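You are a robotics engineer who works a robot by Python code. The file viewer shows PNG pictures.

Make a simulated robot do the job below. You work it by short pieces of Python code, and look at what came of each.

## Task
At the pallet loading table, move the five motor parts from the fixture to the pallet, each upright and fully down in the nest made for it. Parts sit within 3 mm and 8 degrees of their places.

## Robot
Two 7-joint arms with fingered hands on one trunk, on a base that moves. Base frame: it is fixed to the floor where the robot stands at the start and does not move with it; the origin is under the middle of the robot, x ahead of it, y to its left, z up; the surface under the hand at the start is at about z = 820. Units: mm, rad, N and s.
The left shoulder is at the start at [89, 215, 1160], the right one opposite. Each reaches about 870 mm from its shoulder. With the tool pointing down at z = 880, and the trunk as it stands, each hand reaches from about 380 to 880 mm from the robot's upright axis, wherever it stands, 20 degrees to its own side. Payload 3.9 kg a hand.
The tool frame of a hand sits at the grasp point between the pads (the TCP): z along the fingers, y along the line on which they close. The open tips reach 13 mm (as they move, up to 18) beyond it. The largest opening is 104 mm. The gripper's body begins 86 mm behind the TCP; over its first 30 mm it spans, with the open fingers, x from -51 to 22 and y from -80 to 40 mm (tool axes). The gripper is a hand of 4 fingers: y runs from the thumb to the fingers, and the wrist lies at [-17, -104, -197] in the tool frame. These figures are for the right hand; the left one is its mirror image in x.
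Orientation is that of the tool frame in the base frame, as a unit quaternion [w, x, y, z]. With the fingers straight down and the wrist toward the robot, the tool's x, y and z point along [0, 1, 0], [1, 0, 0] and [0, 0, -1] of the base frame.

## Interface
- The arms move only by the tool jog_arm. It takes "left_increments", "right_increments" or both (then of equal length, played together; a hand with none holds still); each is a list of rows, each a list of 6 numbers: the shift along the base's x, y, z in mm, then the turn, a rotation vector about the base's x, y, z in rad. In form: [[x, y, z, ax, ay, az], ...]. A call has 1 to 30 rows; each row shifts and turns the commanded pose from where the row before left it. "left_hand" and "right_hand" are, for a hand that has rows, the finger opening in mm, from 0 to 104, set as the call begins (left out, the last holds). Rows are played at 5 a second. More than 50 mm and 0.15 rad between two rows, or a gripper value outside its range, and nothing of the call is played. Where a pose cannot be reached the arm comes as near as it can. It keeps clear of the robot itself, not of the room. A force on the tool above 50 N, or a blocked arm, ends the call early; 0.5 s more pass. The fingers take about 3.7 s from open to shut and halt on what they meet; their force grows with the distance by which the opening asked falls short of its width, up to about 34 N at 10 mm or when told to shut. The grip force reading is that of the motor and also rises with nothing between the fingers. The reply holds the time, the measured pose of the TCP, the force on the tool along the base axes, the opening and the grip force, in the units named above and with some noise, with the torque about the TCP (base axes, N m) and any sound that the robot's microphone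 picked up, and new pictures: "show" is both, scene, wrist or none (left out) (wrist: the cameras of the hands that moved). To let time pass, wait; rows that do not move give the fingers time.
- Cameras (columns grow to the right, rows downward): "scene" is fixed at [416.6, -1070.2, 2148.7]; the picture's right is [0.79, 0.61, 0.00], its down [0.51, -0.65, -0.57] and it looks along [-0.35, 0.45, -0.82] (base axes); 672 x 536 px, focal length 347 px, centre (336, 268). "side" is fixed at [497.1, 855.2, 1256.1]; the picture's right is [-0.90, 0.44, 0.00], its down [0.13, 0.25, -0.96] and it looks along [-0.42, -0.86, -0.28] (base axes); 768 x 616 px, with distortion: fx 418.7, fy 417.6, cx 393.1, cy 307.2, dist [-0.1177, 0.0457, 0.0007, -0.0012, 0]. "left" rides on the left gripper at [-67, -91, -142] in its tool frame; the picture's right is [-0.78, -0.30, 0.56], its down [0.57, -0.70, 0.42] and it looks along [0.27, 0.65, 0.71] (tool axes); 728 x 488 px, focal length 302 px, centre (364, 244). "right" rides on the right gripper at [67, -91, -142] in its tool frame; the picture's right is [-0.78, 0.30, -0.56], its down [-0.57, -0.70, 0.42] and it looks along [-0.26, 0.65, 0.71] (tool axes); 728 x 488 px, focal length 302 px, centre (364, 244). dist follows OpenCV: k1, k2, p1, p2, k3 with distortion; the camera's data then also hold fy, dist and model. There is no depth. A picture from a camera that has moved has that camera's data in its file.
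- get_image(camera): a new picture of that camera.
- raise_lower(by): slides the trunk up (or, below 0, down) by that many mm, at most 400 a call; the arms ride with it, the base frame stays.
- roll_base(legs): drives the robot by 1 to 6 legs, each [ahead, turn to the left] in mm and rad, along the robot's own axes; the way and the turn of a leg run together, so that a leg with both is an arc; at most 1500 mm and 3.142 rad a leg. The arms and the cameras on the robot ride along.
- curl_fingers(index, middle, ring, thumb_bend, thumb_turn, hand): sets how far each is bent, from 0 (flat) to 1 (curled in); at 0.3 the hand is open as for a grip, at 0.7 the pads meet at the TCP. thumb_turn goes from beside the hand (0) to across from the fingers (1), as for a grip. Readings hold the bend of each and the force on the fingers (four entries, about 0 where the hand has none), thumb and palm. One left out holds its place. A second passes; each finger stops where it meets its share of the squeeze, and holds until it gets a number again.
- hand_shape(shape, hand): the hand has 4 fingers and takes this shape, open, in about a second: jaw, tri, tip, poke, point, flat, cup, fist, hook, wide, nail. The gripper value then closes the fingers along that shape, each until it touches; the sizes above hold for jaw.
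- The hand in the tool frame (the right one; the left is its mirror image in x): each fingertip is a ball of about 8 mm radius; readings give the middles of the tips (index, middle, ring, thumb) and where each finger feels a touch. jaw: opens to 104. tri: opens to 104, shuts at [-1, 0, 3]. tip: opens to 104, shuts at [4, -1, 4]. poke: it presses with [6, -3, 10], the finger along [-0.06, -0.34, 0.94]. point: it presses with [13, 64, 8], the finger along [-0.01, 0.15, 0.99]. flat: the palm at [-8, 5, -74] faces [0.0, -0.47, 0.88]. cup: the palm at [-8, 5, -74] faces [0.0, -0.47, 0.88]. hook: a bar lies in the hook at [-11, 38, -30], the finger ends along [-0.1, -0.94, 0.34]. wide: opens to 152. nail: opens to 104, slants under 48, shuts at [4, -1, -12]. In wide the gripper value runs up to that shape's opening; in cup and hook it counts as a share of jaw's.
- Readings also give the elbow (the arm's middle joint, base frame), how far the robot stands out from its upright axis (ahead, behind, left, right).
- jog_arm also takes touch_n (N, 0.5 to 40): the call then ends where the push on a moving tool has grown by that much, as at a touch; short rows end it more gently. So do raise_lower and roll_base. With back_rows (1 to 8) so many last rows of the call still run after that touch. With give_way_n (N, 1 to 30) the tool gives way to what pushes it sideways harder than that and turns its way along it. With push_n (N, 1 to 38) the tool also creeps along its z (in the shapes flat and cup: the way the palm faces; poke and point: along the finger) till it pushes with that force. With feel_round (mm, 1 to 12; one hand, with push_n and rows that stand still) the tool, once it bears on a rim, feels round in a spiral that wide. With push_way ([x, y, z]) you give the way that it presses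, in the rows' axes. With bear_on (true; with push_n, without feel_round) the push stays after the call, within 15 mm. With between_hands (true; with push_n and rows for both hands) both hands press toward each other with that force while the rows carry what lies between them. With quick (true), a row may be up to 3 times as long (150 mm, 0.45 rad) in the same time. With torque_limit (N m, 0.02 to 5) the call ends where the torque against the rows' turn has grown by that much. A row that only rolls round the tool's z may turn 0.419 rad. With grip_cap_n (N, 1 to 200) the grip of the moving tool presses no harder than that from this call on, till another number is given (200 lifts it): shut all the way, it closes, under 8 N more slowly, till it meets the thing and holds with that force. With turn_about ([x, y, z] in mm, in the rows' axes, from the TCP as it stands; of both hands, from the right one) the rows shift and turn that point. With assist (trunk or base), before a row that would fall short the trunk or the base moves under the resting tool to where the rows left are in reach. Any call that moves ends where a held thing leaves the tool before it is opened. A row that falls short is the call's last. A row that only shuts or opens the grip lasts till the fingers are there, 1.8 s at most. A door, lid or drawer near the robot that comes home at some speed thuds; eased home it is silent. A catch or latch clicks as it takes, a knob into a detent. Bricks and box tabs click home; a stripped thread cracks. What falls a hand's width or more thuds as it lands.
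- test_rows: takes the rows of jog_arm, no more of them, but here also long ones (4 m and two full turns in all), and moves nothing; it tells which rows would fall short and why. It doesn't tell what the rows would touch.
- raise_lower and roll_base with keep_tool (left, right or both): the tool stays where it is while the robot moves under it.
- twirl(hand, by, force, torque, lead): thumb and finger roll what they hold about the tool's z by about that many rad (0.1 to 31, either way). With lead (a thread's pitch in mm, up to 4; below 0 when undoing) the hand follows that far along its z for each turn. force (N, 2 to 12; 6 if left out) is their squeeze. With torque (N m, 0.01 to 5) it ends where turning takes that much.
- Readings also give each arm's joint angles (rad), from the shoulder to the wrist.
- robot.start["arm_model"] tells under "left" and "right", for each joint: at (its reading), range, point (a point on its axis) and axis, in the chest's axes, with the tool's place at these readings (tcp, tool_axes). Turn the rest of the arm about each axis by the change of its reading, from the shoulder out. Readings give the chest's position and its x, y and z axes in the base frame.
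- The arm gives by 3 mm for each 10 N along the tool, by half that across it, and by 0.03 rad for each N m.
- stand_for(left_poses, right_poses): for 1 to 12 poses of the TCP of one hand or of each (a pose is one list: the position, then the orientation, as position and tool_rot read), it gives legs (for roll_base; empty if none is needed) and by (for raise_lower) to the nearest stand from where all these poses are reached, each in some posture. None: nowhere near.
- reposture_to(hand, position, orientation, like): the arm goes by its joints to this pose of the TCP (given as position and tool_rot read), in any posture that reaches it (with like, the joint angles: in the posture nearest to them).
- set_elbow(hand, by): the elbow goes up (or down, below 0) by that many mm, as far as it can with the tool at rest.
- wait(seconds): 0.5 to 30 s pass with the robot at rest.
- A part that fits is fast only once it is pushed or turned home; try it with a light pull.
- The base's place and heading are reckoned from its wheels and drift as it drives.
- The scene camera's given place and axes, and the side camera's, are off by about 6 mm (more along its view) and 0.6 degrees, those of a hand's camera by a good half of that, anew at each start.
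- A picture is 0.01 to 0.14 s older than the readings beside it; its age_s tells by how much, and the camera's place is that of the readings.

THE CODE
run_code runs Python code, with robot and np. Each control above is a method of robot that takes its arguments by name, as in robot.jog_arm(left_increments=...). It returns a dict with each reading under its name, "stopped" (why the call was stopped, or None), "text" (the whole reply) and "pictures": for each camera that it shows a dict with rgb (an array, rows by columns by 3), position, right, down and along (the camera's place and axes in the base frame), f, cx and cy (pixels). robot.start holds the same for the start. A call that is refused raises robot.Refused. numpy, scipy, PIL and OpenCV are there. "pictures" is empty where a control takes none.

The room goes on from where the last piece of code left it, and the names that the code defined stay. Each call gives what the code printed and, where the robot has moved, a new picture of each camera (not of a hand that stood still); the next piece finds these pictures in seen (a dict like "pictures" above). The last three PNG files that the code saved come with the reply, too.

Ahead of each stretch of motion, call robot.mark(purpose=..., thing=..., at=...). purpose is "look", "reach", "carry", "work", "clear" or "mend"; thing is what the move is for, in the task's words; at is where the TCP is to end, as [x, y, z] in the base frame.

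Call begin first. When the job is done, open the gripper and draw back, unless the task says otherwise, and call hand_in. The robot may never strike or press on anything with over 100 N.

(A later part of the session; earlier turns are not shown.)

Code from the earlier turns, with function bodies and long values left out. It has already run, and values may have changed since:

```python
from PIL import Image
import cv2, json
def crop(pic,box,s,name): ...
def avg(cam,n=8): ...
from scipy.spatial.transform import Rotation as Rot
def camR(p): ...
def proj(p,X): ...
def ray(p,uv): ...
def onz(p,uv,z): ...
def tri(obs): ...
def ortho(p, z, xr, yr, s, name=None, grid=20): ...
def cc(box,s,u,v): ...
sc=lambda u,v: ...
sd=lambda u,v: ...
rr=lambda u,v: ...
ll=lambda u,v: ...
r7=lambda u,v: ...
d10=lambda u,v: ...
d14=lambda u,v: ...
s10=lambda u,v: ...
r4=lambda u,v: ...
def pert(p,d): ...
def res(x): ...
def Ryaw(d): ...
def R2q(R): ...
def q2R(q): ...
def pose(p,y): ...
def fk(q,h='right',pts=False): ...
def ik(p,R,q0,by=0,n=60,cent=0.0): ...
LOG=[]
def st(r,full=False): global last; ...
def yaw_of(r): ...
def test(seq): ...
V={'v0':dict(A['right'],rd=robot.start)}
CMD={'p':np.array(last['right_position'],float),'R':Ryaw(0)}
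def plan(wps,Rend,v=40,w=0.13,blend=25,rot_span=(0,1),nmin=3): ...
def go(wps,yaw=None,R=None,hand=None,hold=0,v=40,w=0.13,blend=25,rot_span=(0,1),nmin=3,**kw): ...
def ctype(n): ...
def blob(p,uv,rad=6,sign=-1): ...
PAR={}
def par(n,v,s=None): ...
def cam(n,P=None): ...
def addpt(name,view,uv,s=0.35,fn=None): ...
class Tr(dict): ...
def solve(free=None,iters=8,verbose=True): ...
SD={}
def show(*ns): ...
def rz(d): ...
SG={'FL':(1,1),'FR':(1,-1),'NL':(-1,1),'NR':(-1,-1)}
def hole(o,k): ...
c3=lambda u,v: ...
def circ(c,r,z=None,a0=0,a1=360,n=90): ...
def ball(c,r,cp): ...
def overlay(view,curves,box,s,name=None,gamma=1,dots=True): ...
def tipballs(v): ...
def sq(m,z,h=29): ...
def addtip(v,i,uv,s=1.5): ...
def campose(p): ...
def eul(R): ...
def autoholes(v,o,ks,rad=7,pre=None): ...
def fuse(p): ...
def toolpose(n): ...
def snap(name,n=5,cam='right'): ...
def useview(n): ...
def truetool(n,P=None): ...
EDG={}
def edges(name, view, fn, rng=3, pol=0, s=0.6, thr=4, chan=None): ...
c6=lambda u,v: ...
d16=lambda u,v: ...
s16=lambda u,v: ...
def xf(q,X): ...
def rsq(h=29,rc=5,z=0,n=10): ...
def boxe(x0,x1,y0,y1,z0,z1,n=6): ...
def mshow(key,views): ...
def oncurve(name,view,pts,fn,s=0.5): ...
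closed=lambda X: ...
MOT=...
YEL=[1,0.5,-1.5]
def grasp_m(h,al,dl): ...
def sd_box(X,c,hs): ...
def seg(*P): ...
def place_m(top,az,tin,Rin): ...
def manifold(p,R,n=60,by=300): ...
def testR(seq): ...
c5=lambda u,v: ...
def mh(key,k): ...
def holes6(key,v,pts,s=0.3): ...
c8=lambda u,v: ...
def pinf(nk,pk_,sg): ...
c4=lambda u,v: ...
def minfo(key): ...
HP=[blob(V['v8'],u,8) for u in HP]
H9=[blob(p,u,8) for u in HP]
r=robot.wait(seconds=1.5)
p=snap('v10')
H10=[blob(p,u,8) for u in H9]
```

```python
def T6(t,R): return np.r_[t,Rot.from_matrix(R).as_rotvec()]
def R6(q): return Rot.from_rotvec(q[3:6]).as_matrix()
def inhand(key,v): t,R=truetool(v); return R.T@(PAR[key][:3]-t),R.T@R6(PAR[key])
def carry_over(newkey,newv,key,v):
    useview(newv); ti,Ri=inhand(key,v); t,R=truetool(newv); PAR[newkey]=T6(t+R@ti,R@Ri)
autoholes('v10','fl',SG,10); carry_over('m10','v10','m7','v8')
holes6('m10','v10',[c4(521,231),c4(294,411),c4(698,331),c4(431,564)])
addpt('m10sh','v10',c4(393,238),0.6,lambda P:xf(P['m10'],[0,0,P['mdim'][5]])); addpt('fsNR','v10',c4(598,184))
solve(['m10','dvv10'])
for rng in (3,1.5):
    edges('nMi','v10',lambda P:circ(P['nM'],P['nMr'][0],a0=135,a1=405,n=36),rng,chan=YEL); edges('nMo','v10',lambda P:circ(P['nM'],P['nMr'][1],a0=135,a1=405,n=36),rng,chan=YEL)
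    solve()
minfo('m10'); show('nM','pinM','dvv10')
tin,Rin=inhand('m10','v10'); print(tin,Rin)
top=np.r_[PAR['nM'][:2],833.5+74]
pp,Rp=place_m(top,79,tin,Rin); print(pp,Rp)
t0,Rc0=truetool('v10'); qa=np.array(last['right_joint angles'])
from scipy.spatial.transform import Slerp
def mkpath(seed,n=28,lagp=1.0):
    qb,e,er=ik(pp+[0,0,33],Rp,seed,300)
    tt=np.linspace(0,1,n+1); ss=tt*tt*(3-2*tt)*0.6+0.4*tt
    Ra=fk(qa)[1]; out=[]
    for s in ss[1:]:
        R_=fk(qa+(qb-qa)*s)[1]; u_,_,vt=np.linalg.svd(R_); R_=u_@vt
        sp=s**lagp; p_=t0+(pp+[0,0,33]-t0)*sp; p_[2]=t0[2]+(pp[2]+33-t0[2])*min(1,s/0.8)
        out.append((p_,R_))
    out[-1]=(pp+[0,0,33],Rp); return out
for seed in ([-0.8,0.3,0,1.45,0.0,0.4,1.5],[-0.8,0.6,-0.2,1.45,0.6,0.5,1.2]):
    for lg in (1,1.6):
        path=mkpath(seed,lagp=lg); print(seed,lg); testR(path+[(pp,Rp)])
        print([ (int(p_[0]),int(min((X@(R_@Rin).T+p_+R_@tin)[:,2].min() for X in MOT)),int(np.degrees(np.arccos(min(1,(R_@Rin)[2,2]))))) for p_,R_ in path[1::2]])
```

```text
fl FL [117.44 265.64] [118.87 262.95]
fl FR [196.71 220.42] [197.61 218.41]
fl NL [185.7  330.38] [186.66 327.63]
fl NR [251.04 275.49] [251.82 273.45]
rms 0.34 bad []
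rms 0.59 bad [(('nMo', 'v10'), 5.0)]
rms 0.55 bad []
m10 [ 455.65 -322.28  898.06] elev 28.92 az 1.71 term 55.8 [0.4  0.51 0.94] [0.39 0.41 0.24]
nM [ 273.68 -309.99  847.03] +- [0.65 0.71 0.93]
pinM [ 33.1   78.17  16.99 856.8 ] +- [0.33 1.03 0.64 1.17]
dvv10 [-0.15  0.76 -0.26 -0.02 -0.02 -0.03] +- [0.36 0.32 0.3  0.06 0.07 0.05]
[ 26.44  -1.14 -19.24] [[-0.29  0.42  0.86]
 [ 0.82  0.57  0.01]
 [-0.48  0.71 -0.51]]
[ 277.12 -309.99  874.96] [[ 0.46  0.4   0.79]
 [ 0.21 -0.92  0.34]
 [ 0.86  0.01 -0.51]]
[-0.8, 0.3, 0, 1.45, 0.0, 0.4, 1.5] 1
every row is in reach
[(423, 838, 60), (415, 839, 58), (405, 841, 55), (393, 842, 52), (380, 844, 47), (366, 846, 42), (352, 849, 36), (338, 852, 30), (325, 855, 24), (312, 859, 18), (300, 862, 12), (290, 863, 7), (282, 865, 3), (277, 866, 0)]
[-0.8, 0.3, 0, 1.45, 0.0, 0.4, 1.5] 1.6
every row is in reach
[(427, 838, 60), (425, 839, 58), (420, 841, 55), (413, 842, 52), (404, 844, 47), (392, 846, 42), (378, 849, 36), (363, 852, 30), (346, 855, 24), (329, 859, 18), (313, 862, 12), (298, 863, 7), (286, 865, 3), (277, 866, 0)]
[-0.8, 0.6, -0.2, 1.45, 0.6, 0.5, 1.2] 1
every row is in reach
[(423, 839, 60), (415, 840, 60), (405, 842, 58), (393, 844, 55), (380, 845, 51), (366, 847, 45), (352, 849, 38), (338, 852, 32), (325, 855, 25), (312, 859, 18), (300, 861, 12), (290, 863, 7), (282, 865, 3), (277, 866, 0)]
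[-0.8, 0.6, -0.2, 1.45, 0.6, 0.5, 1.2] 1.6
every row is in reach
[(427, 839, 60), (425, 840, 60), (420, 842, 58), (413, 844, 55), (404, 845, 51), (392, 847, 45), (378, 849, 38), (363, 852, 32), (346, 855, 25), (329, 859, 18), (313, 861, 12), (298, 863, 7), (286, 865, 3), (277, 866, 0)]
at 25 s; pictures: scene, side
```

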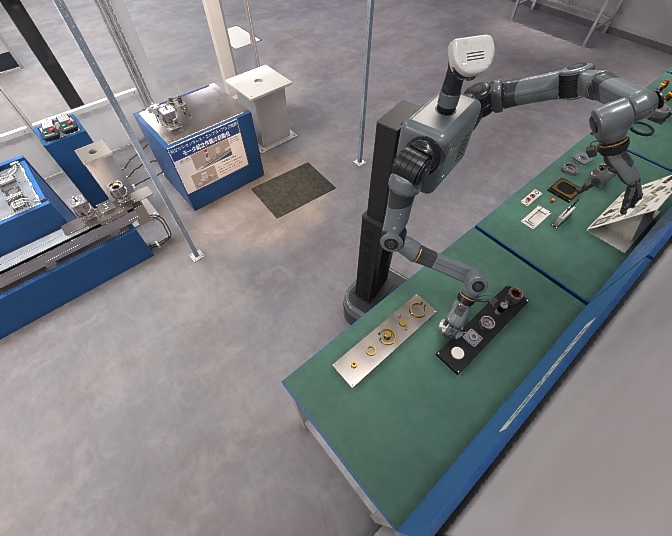

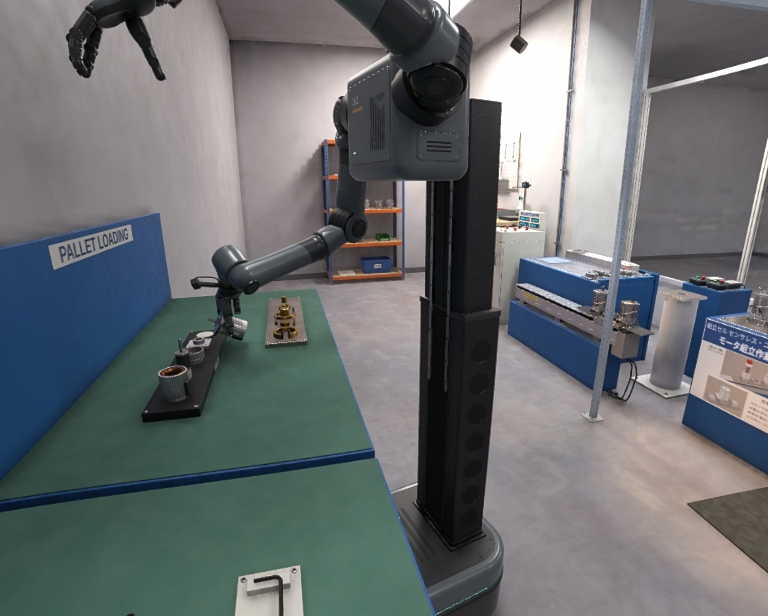

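```python
def play(path,t0,R0_,hold=0,**kw):
    rows=[]; cur=np.array(t0,float); Rc=R0_
    for p_,R_ in path:
        rows.append([float(a) for a in np.r_[p_-cur,Rot.from_matrix(R_@Rc.T).as_rotvec()]]); cur=np.array(p_,float); Rc=R_
    rows+=[[0.]*6]*min(hold,30-len(rows))
    r=robot.jog_arm(right_increments=rows,**kw); st(r)
    if r['stopped']: CMD['p']=np.array(r['right_position'],float); CMD['R']=q2R(r['right_tool_rot'])
    else: CMD['p']=cur; CMD['R']=Rc
    return r
path=mkpath([-0.8,0.3,0,1.45,0.0,0.4,1.5],lagp=1.6)
path=[(p_+[0,0,6*np.sin(np.pi*(i+1)/len(path))],R_) for i,(p_,R_) in enumerate(path)]
testR(path)
robot.mark(purpose='mend',thing='motor',at=pp.round().tolist())
r=play(path,t0,Rc0,hold=2); print(r['right_bend'],path[-1][0])
p=snap('v11'); carry_over('m11','v11','m10','v10'); V['D11'],_=avg('side',5); V['S11'],_=avg('scene',5)
def nshow(key,views):
    n=PAR['nM']
    for (v,box,s),f in zip(views,'abc'): overlay(v,[xf(PAR[key],X) for X in MOT]+[circ(n,PAR['nMr'][0]),circ(n,PAR['nMr'][1]),np.array([pinf('nM','pinM',s_)(PAR) for s_ in(-1,1)])],box,s,f+'.png',0.7)
nshow('m11',[('v11',(260,200,480,440),5),('D11',(255,280,325,355),14),('S11',(385,275,445,335),14)])
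```

```text
every row is in reach
t 31.9 stop None 
 pos [275.2, -310.9, 908.6] yaw,ry,rx [-49.53 -52.02  33.27] F [0.7, -1.0, -7.6] T [0.02, -0.03, -0.02] 
 w 45.6 gf 15.6 ff [7.0, 8.2, 0.1, 0.0, 15.1, 0.0] tips [[9.5, 29.3, 2.8], [-10.6, 30.5, 3.9], [-28.8, -3.9, -64.0], [-0.1, -35.1, 3.1]] 
 q [-0.956, -0.099, -0.087, 1.798, 0.168, 0.258, 1.065] elbow [-146.8, -162.4, 1235.6] chest [1.7, -0.3, 1433.4]
 extra {'right_mean force': [-0.01, 0.14, -6.71], 'right_touch': [[9.5, 23.8, 3.2], [-11.1, 26.1, 4.4], None, [-1.0, -28.7, 1.8]], "right joints allow a turn about the tool's z of": [0.0, -5.061]}
[0.54, 0.52, 1.0, 0.53, 1.0] [ 277.12 -309.99  907.96]
at 32 s; pictures: scene, right, side, a.png, b.png, c.png
```

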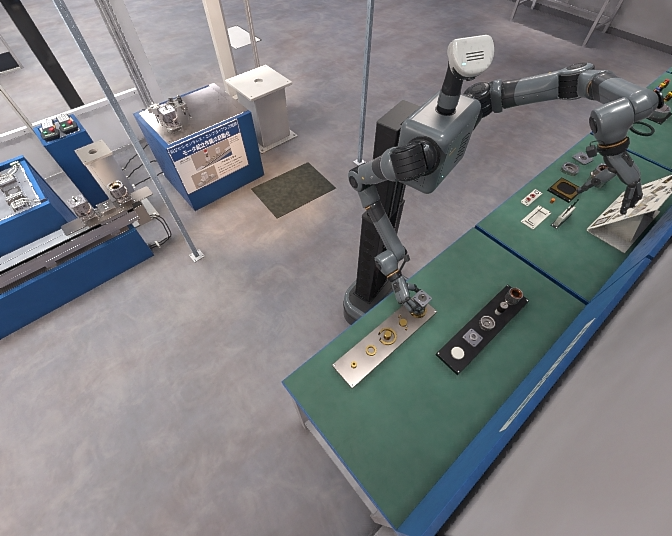

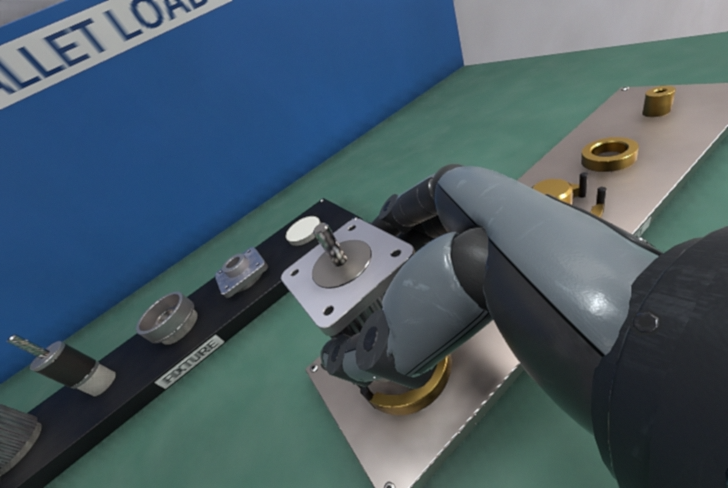

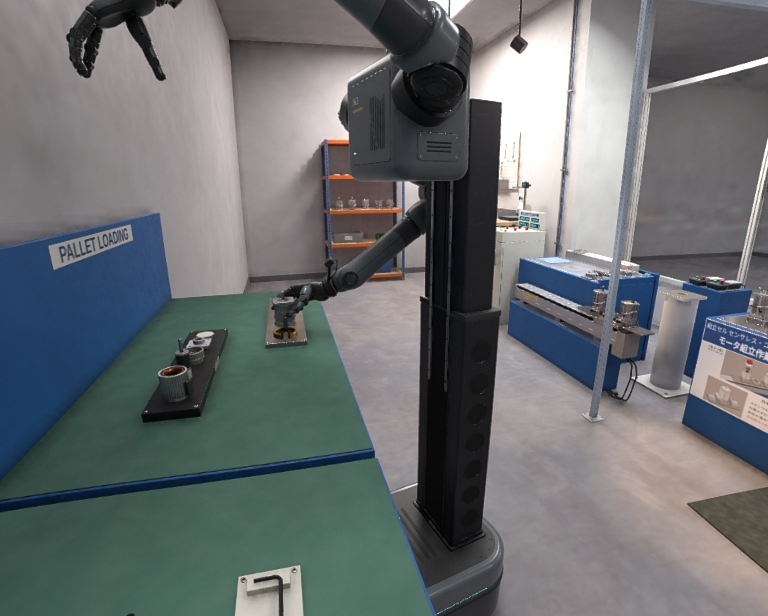

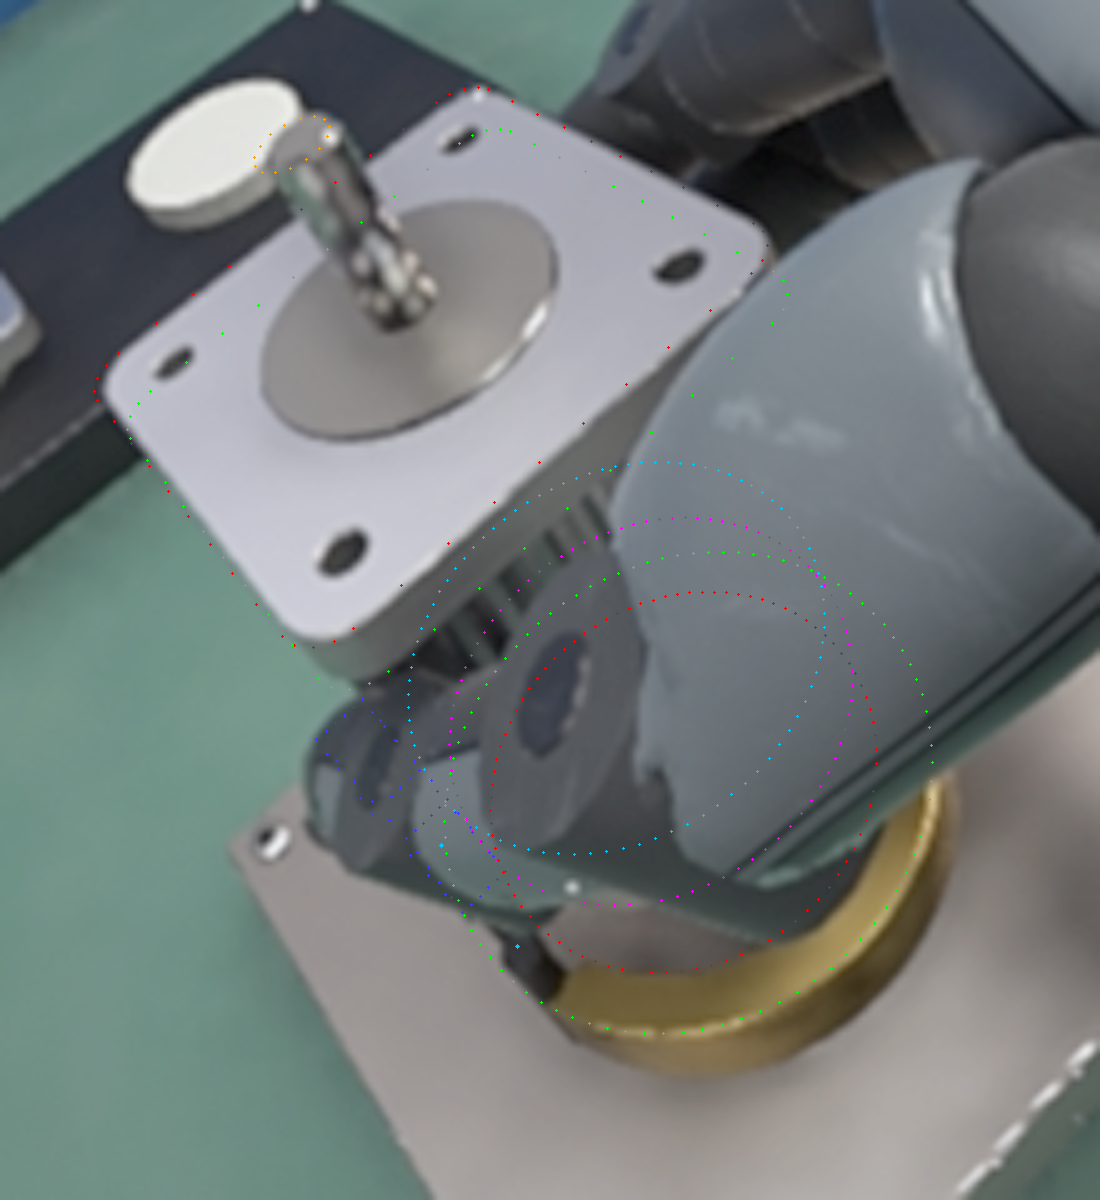

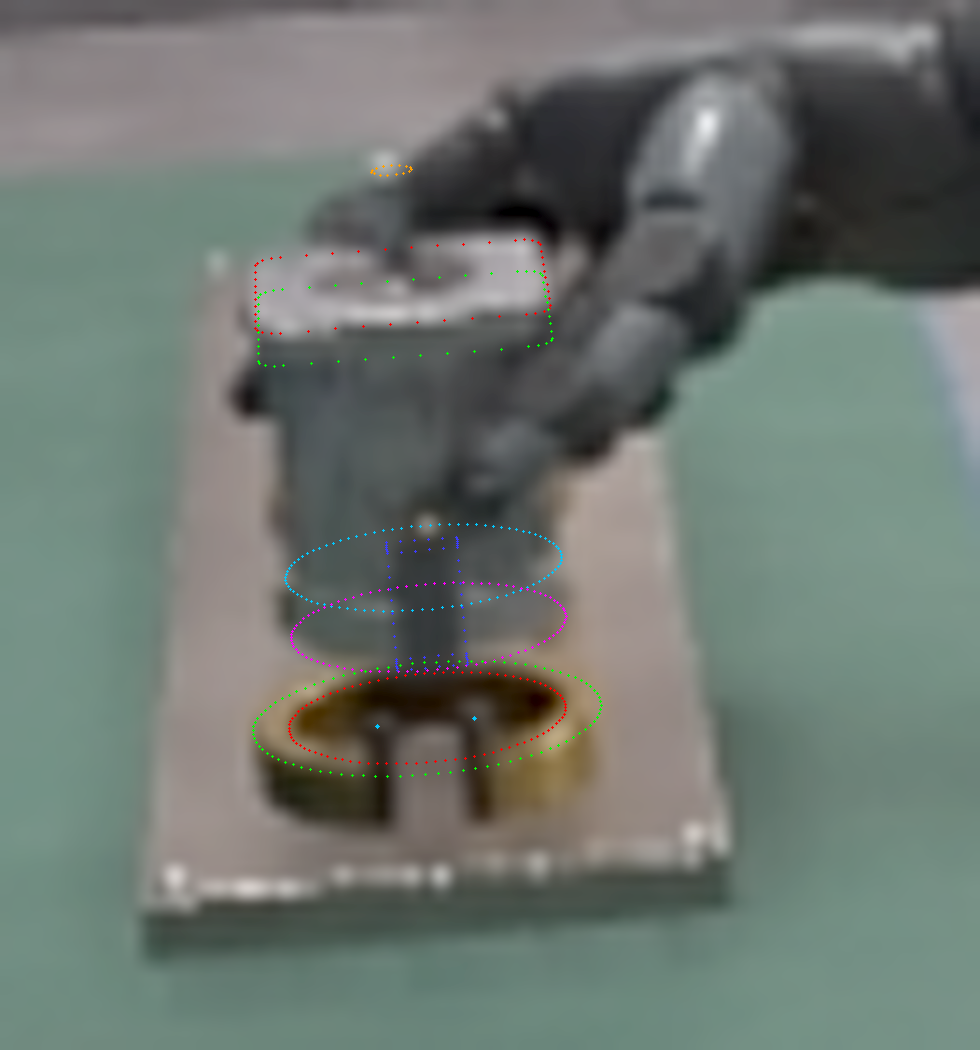

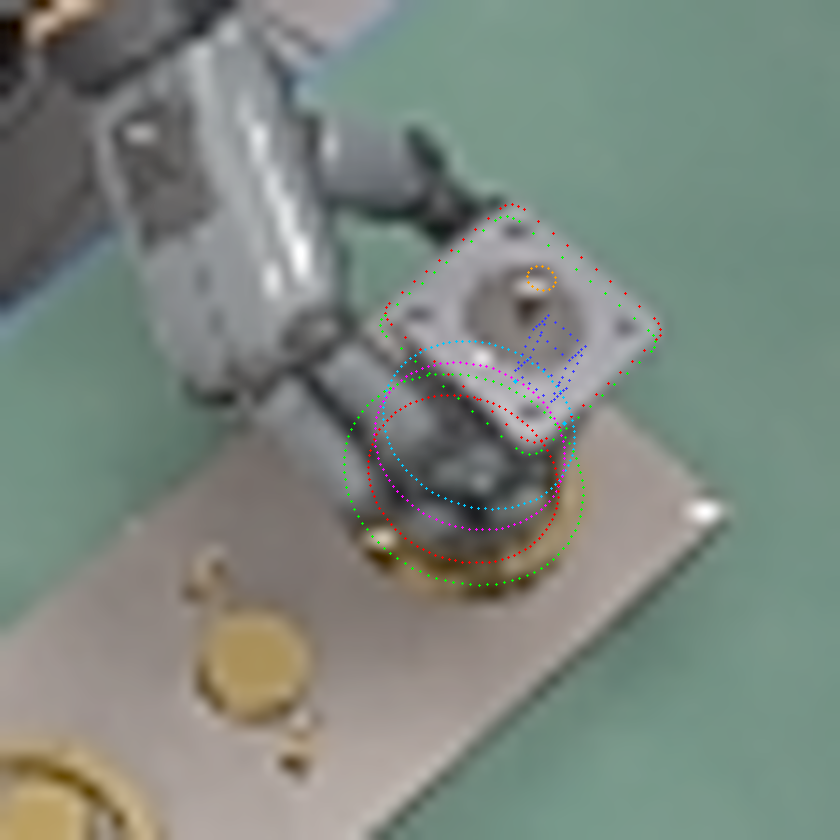

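```python
c5=lambda u,v:cc((260,200),5,u,v); s14=lambda u,v:cc((385,275),14,u,v)
holes6('m11','v11',[c5(460,139),c5(173,363),c5(680,266),c5(343,553)],0.25)
holes6('m11','S11',[s14(517,230),s14(419,314),s14(626,327),s14(530,412)],0.3)
addpt('m11sh','v11',c5(304,143),0.5,lambda P:xf(P['m11'],[0,0,P['mdim'][5]])); addpt('psFL','v11',c5(271,840)); addpt('fsNR','v11',c5(309,3),1) if 0 else None
par('pil',[16.8,0.5],[0.5,1])
def side(k,h,a=-22,b=22,z=0,n=12): return np.c_[np.full(n,h),np.linspace(a,b,n),np.full(n,z)]@rz(90*k).T
def motor_edges(key,v,rng):
    for k,(a,b) in {0:(-22,22),1:(-22,22),2:(-22,22),3:(-22,22)}.items():
        edges(key+'e%d'%k,v,lambda P,k=k,a=a,b=b:xf(P[key],side(k,P['mdim'][0],a,b)),rng,pol=-1,s=0.5)
    edges(key+'pil',v,lambda P:xf(P[key],circ([0,0,P['pil'][1]],P['pil'][0],n=36)),rng,pol=1,s=0.6,thr=10)
solve(['m11','dvv11'])
for rng in (2,1.5):
    motor_edges('m11','v11',rng)
    edges('nMi','v11',lambda P:circ(P['nM'],P['nMr'][0],a0=108,a1=150,n=8),rng,chan=YEL)
    edges('nMob','v11',lambda P:circ(P['nM'],P['nMr'][1],z=P['pcFL'][2],a0=110,a1=205,n=16),rng,chan=YEL)
    solve()
minfo('m11'); show('nM','nMr','pinM','dvv11','mntR','pil','mdim','pcFL')
def mstat(key):
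    R=R6(PAR[key]); b=xf(PAR[key],[0,0,-74]); print('base',b,'off',b[:2]-PAR['nM'][:2],'tilt deg',np.degrees(R[:2,2]),'term az',np.degrees(np.arctan2(-R[1,0],-R[0,0])))
mstat('m11')
ks=['fsNR','fsFR','fcNR','fcFR','rshaft','rtop','btop','psFL','pcFL','pcFR','bush','mandrel']
overlay('v11',[PAR[k] for k in ks]+[np.array([hole('fl',k)(PAR) for k in SG])],(0,180,360,420),4,'a.png')
overlay('v11',[PAR[k] for k in ks],(500,70,728,250),6,'b.png')
im=overlay('v11',[xf(PAR['m11'],X) for X in MOT[:2]+MOT[4:5]],(270,205,425,345),8)
for (n_,v_),e in EDG.items():
    if v_=='v11':
        for u in (e-[270,205])*8: cv2.circle(im,(int(u[0]),int(u[1])),2,(0,0,255),-1)
Image.fromarray(im).save('c.png')
```

```text
rms 0.28 bad []
rms 0.57 bad [(('pcFL', 'v6'), 3.2), (('m11pil', 'v11'), 4.2)]
rms 0.55 bad [(('pcFL', 'v6'), 3.2)]
m11 [ 271.92 -310.62  940.55] elev 89.63 az -79.21 term 158.2 [0.57 0.49 0.68] [0.22 0.25 0.18]
nM [ 273.85 -309.89  846.84] +- [0.52 0.59 0.61]
nMr [28.42 35.73] +- [0.08 0.1 ]
pinM [ 33.06  78.18  17.   856.58] +- [0.32 1.03 0.64 0.94]
dvv11 [-0.15 -0.17 -0.13  0.01 -0.01  0.01] +- [0.47 0.42 0.46 0.08 0.08 0.08]
mntR [ 2.56  1.78 -0.61 -0.13 -0.25 -0.08] +- [0.53 0.45 0.66 0.1  0.09 0.11]
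pil [17.18  0.77] +- [0.09 0.1 ]
mdim [28.92  6.9  60.93 74.03 28.19 24.09] +- [0.1  0.17 0.29 0.34 0.31 0.18]
pcFL [ 342.02 -262.75  833.91] +- [0.51 0.56 0.64]
base [ 271.83 -310.16  866.56] off [-2.02 -0.27] tilt deg [ 0.07 -0.36] term az 78.98611987600732
at 32 s; pictures: a.png, b.png, c.png
```

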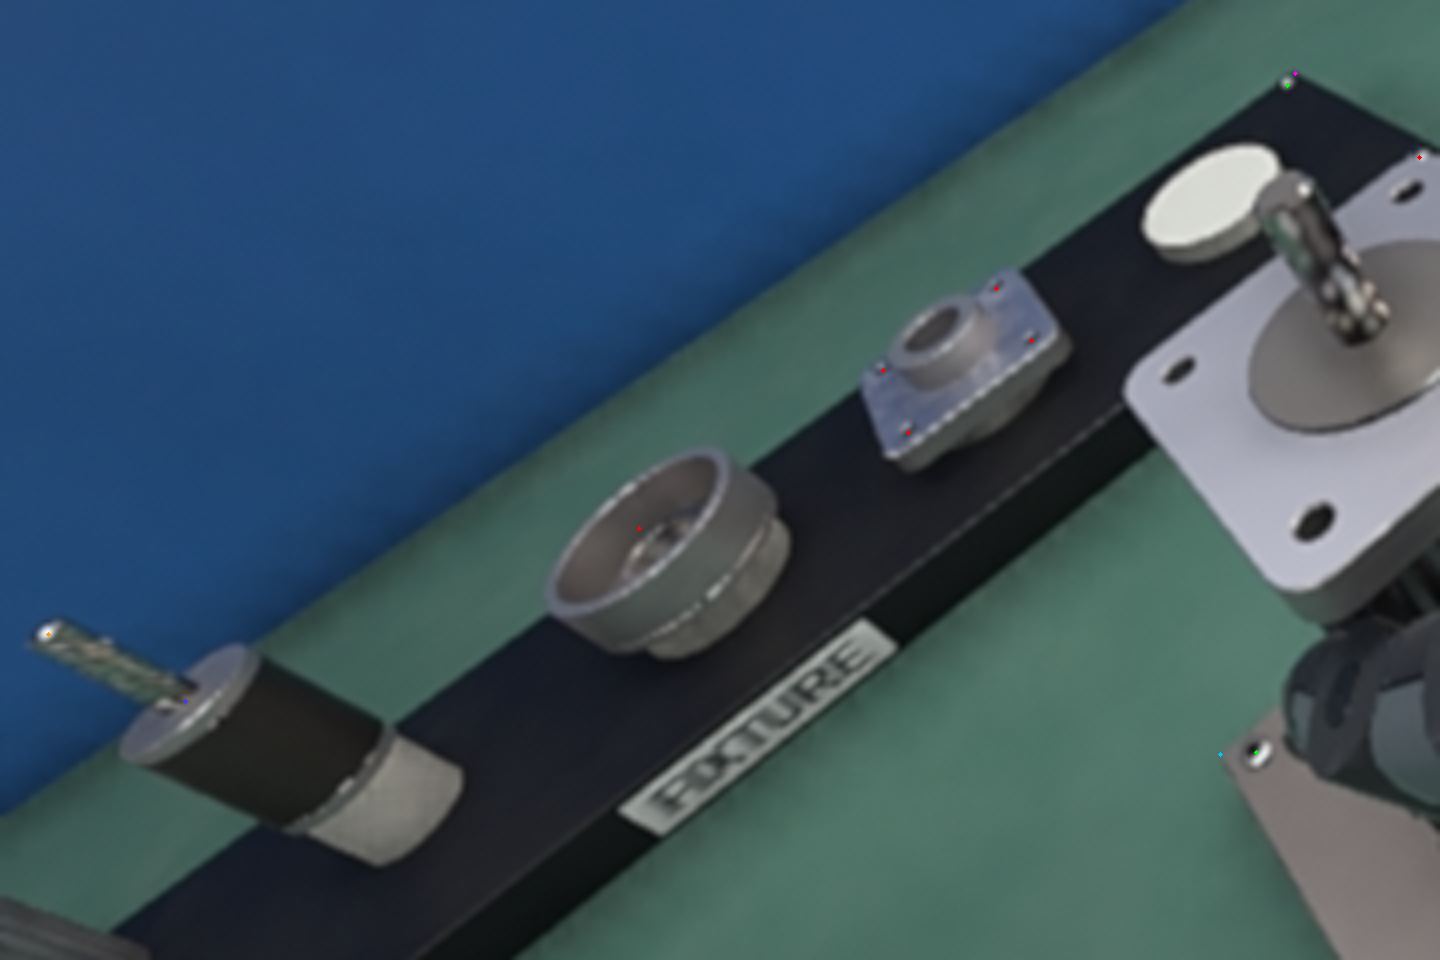

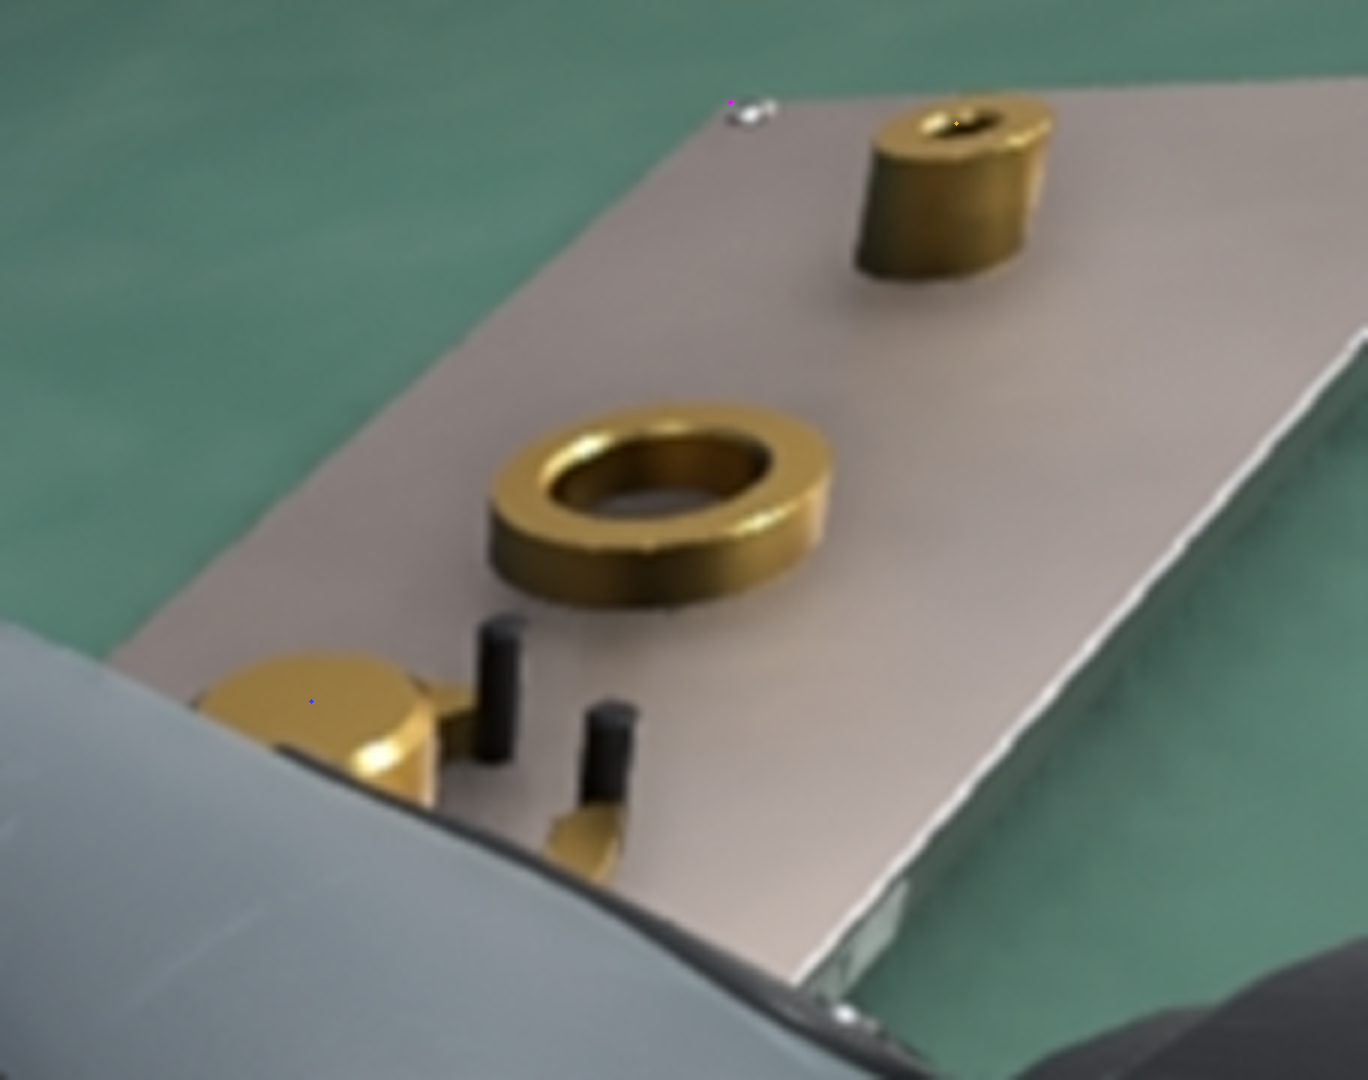

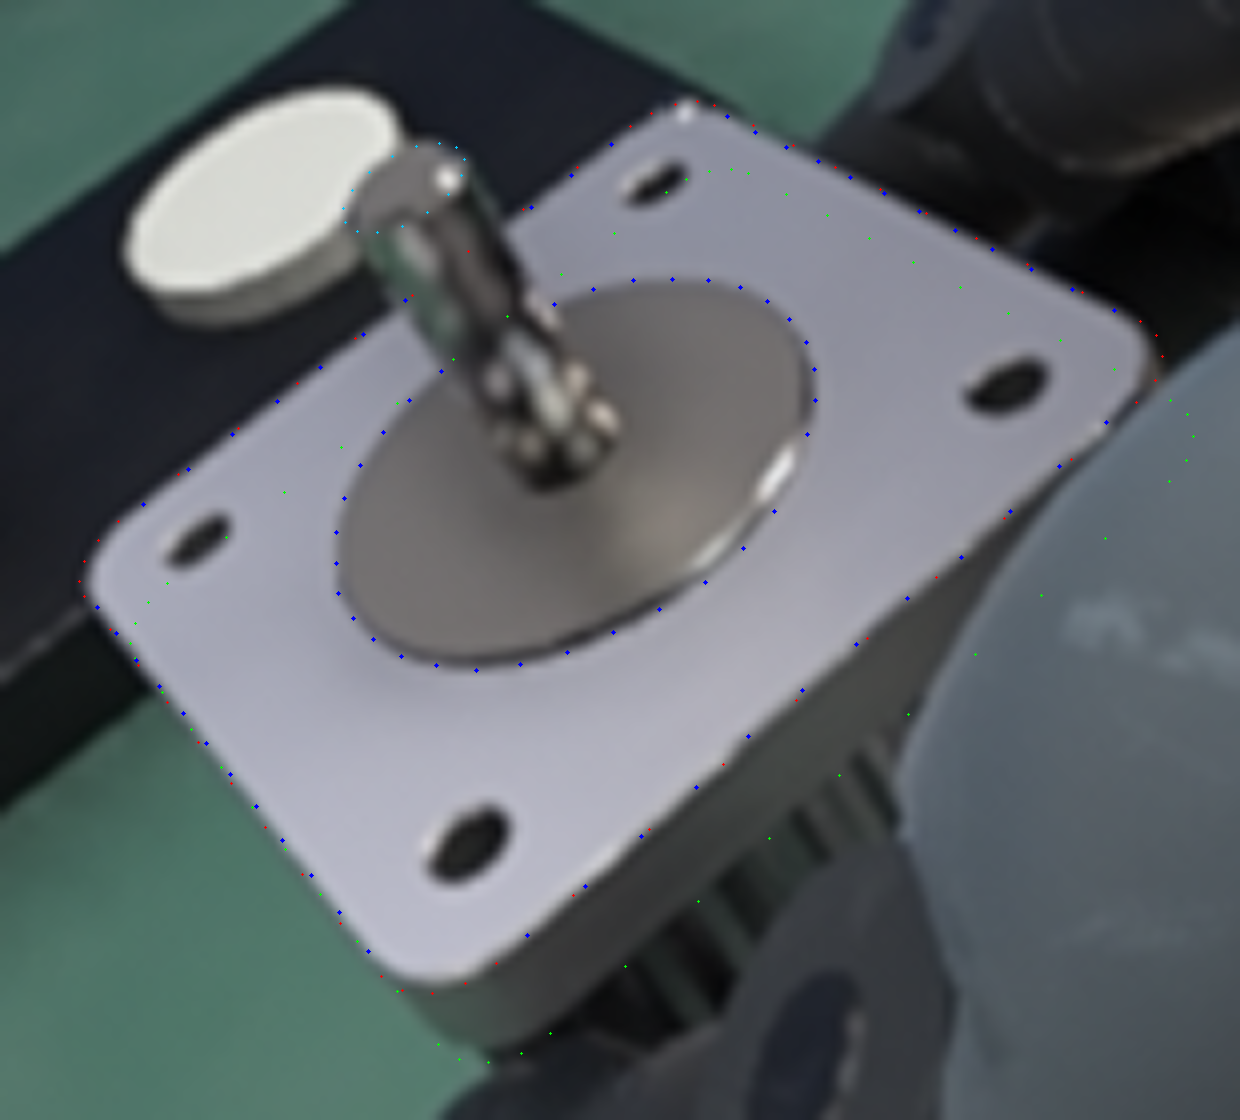

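```python
c4b=lambda u,v:cc((0,180),4,u,v); c6b=lambda u,v:cc((500,70),6,u,v)
addpt('fsFR','v11',c4b(1287,82)); addpt('rshaft','v11',c4b(46,634)); addpt('btop','v11',c4b(639,532),0.5); addpt('bush','v11',c6b(962,124)); addpt('mandrel','v11',c6b(309,703),0.6); addpt('rtop','v11',c4b(185,703),0.5)
def pincurves(nk,pk_,r=2.5):
    o=[]
    for s_ in(-1,1):
        c=pinf(nk,pk_,s_)(PAR); o+=[circ(c,r,n=14),circ(c,r,PAR['pcFL'][2],n=14)]
    return o
def tiles(views,curves,c,half,s,name,gamma=0.7,cols=3):
    ims=[]
    for v in views:
        u=proj(cam(v),c).astype(int); H,W=V[v]['rgb'].shape[:2]; x0=int(np.clip(u[0]-half,0,W-2*half)); y0=int(np.clip(u[1]-half,0,H-2*half))
        im=overlay(v,curves(v) if callable(curves) else curves,(x0,y0,x0+2*half,y0+2*half),s,gamma=gamma); cv2.putText(im,'%s %d %d'%(v,x0,y0),(4,14),0,0.5,(255,255,0),1); ims.append(im)
    while len(ims)%cols: ims.append(0*ims[0])
    Image.fromarray(np.vstack([np.hstack(ims[i:i+cols]) for i in range(0,len(ims),cols)])).save(name)
tiles(['v5','v6','v7','v10','v11','D5'],pincurves('nM','pinM'),np.array([281,-277,846.]),22,11,'a.png')
m=PAR['mo']; PAR['m3']=T6(m[:3],rz(m[3]))
im1=overlay('v3',[xf(PAR['m3'],X) for X in MOT],(265,330,325,385),12,gamma=0.45); im2=overlay('v1',[xf(PAR['m3'],X) for X in MOT],(250,335,310,390),12,gamma=0.45); del PAR['m3']
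Image.fromarray(np.hstack([im1,im2])).save('b.png')
```

```text
at 32 s; pictures: a.png, b.png
```

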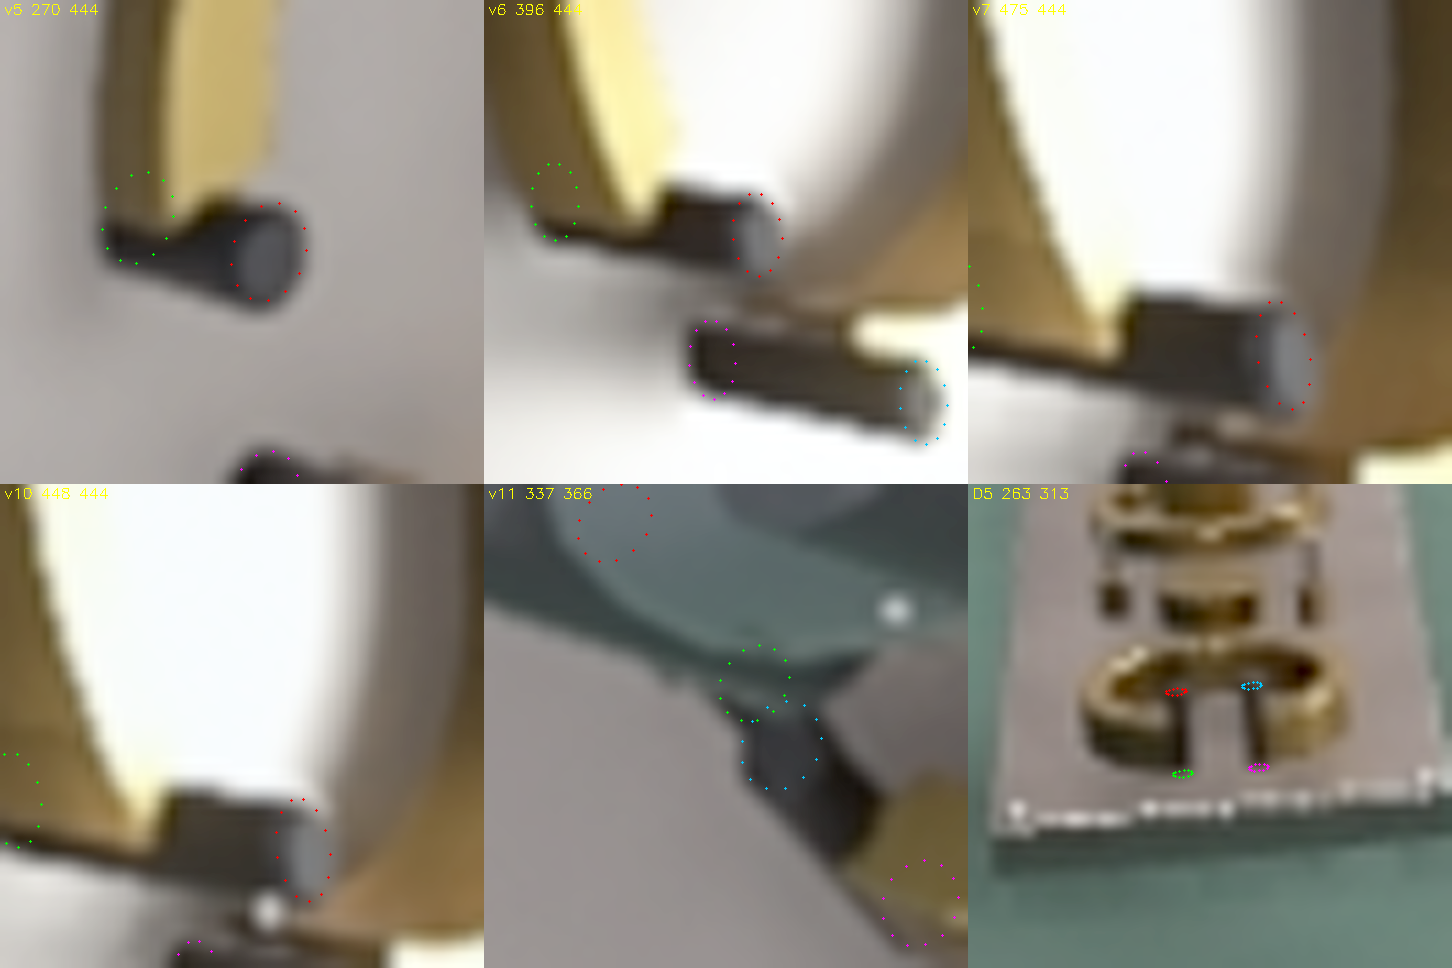

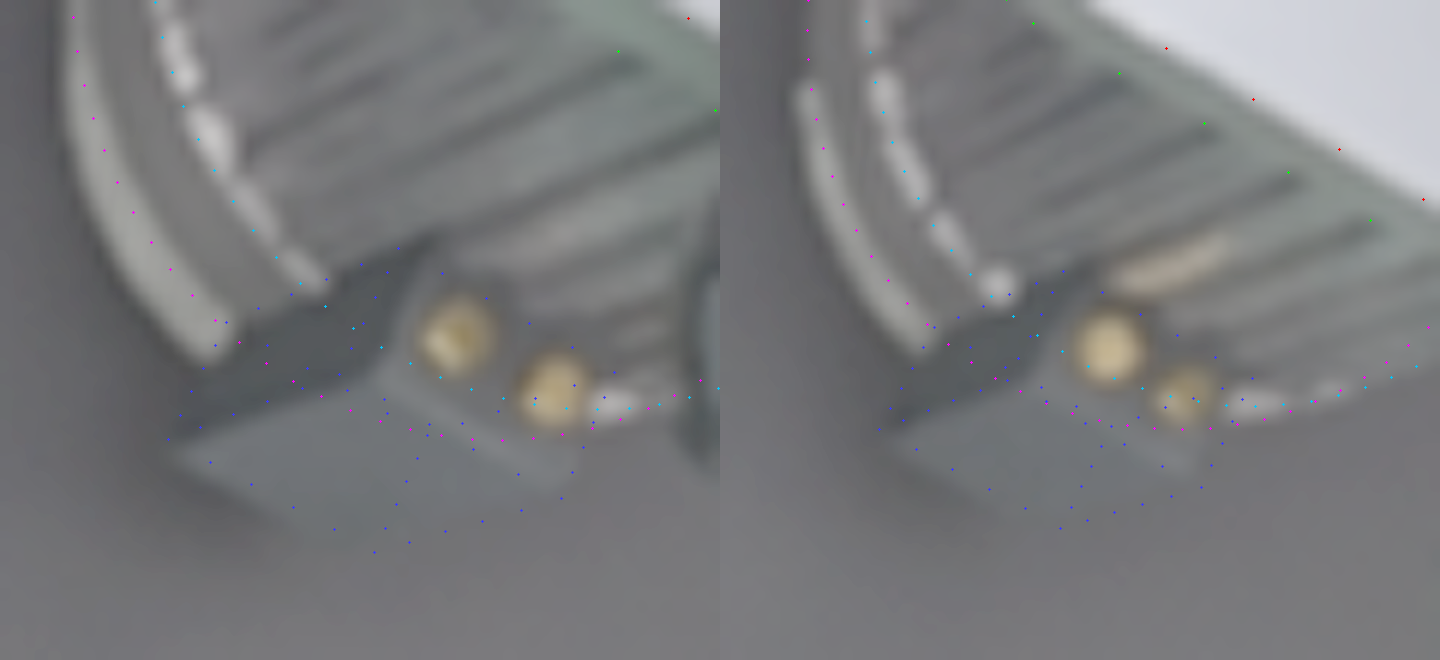

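```python
addpt('pinM2','v11',np.array([337,366])+np.array([779-484,749-484])/11,0.4,pinf('nM','pinM',1)); addpt('pinM1','v7',np.array([475,444])+np.array([1287-968,362])/11,0.5,pinf('nM','pinM',-1))
solve(); show('pinM','nM','pcFL'); mstat('m11')
def relmove(dp,dR=np.eye(3),about=None,n=2,hold=0,**kw):
    # shift the point 'about' (base frame) by dp and turn round it
    rv=Rot.from_matrix(dR).as_rotvec(); d=np.array(dp,float)
    if about is not None: a=np.array(last['right_position'])-about; d=d+dR@a-a
    rows=[[float(x) for x in np.r_[d,rv]/n]]*n+[[0.]*6]*hold
    r=robot.jog_arm(right_increments=rows,**kw); st(r)
    if r['stopped']: CMD['p']=np.array(r['right_position'],float); CMD['R']=q2R(r['right_tool_rot'])
    else: CMD['p']=CMD['p']+d; CMD['R']=dR@CMD['R']
    return r
b=xf(PAR['m11'],[0,0,-74]); dR=rz(78.4-180)@R6(PAR['m11']).T; dR=Rot.from_rotvec(Rot.from_matrix(dR).as_rotvec()*[0.7,0.7,1]).as_matrix()
r=relmove(np.r_[PAR['nM'][:2],858]-b,dR,b,n=3,hold=1)
def track_motor(key,v,okey,ov):
    snap(v); carry_over(key,v,okey,ov)
    for k in SG:
        u=blob(V[v],proj(cam(v),mh(key,k)(PAR)),8)-blob(V[ov],proj(cam(ov),mh(okey,k)(PAR)),8)+proj(cam(ov),mh(okey,k)(PAR)); addpt(key+k,v,u,0.3,mh(key,k))
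    for rng in (3,1.5):
        motor_edges(key,v,rng)
        edges('nMob',v,lambda P:circ(P['nM'],P['nMr'][1],z=P['pcFL'][2],a0=115,a1=200,n=16),rng,chan=YEL)
        solve([key,'dv'+v])
    mstat(key); show('dv'+v)
track_motor('m12','v12','m11','v11'); V['D12'],_=avg('side',5)
nshow('m12',[('v12',(260,200,480,440),5),('D12',(255,280,325,355),14)])
```

```text
rms 0.55 bad [(('pcFL', 'v6'), 3.3)]
pinM [ 33.18  78.21  16.96 856.6 ] +- [0.18 0.32 0.3  0.62]
nM [ 273.81 -309.75  846.79] +- [0.5  0.52 0.6 ]
pcFL [ 342.   -262.66  833.86] +- [0.49 0.53 0.64]
base [ 271.81 -310.05  866.4 ] off [-1.99 -0.3 ] tilt deg [ 0.12 -0.42] term az 78.94747208776856
t 32.9 stop None 
 pos [277.7, -308.2, 901.2] yaw,ry,rx [-49.96 -52.2   33.1 ] F [-0.1, 0.0, -7.1] T [0.0, -0.01, -0.01] 
 w 45.7 gf 15.8 ff [7.0, 8.1, 0.0, 0.0, 15.1, 0.0] tips [[9.5, 29.3, 2.8], [-10.6, 30.5, 3.9], [-28.8, -3.9, -64.0], [-1.4, -34.8, 3.8]] 
 q [-0.937, -0.082, -0.096, 1.782, 0.281, 0.265, 0.969] elbow [-142.6, -170.2, 1237.1] chest [1.7, 0.2, 1433.7]
 extra {'right_touch': [[8.6, 24.5, 3.1], [-10.2, 25.5, 3.0], None, [-2.3, -30.2, 1.6]], "right joints allow a turn about the tool's z of": [0.0, -5.061]}
rms 1.86 bad [(('m12FL', 'v12'), 3.6), (('m12NL', 'v12'), 10.0), (('m12e1', 'v12'), 5.7), (('m12pil', 'v12'), 4.4)]
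rms 1.5 bad [(('m12FL', 'v12'), 3.4), (('m12NL', 'v12'), 10.3)]
base [ 273.12 -309.86  858.26] off [-0.69 -0.1 ] tilt deg [-0.39  0.84] term az 79.2347559274217
dvv12 [ 1.22 -0.18 -0.09  0.02  0.11 -0.04] +- [0.33 0.37 0.5  0.07 0.08 0.08]
at 33 s; pictures: scene, right, side, a.png, b.png
```

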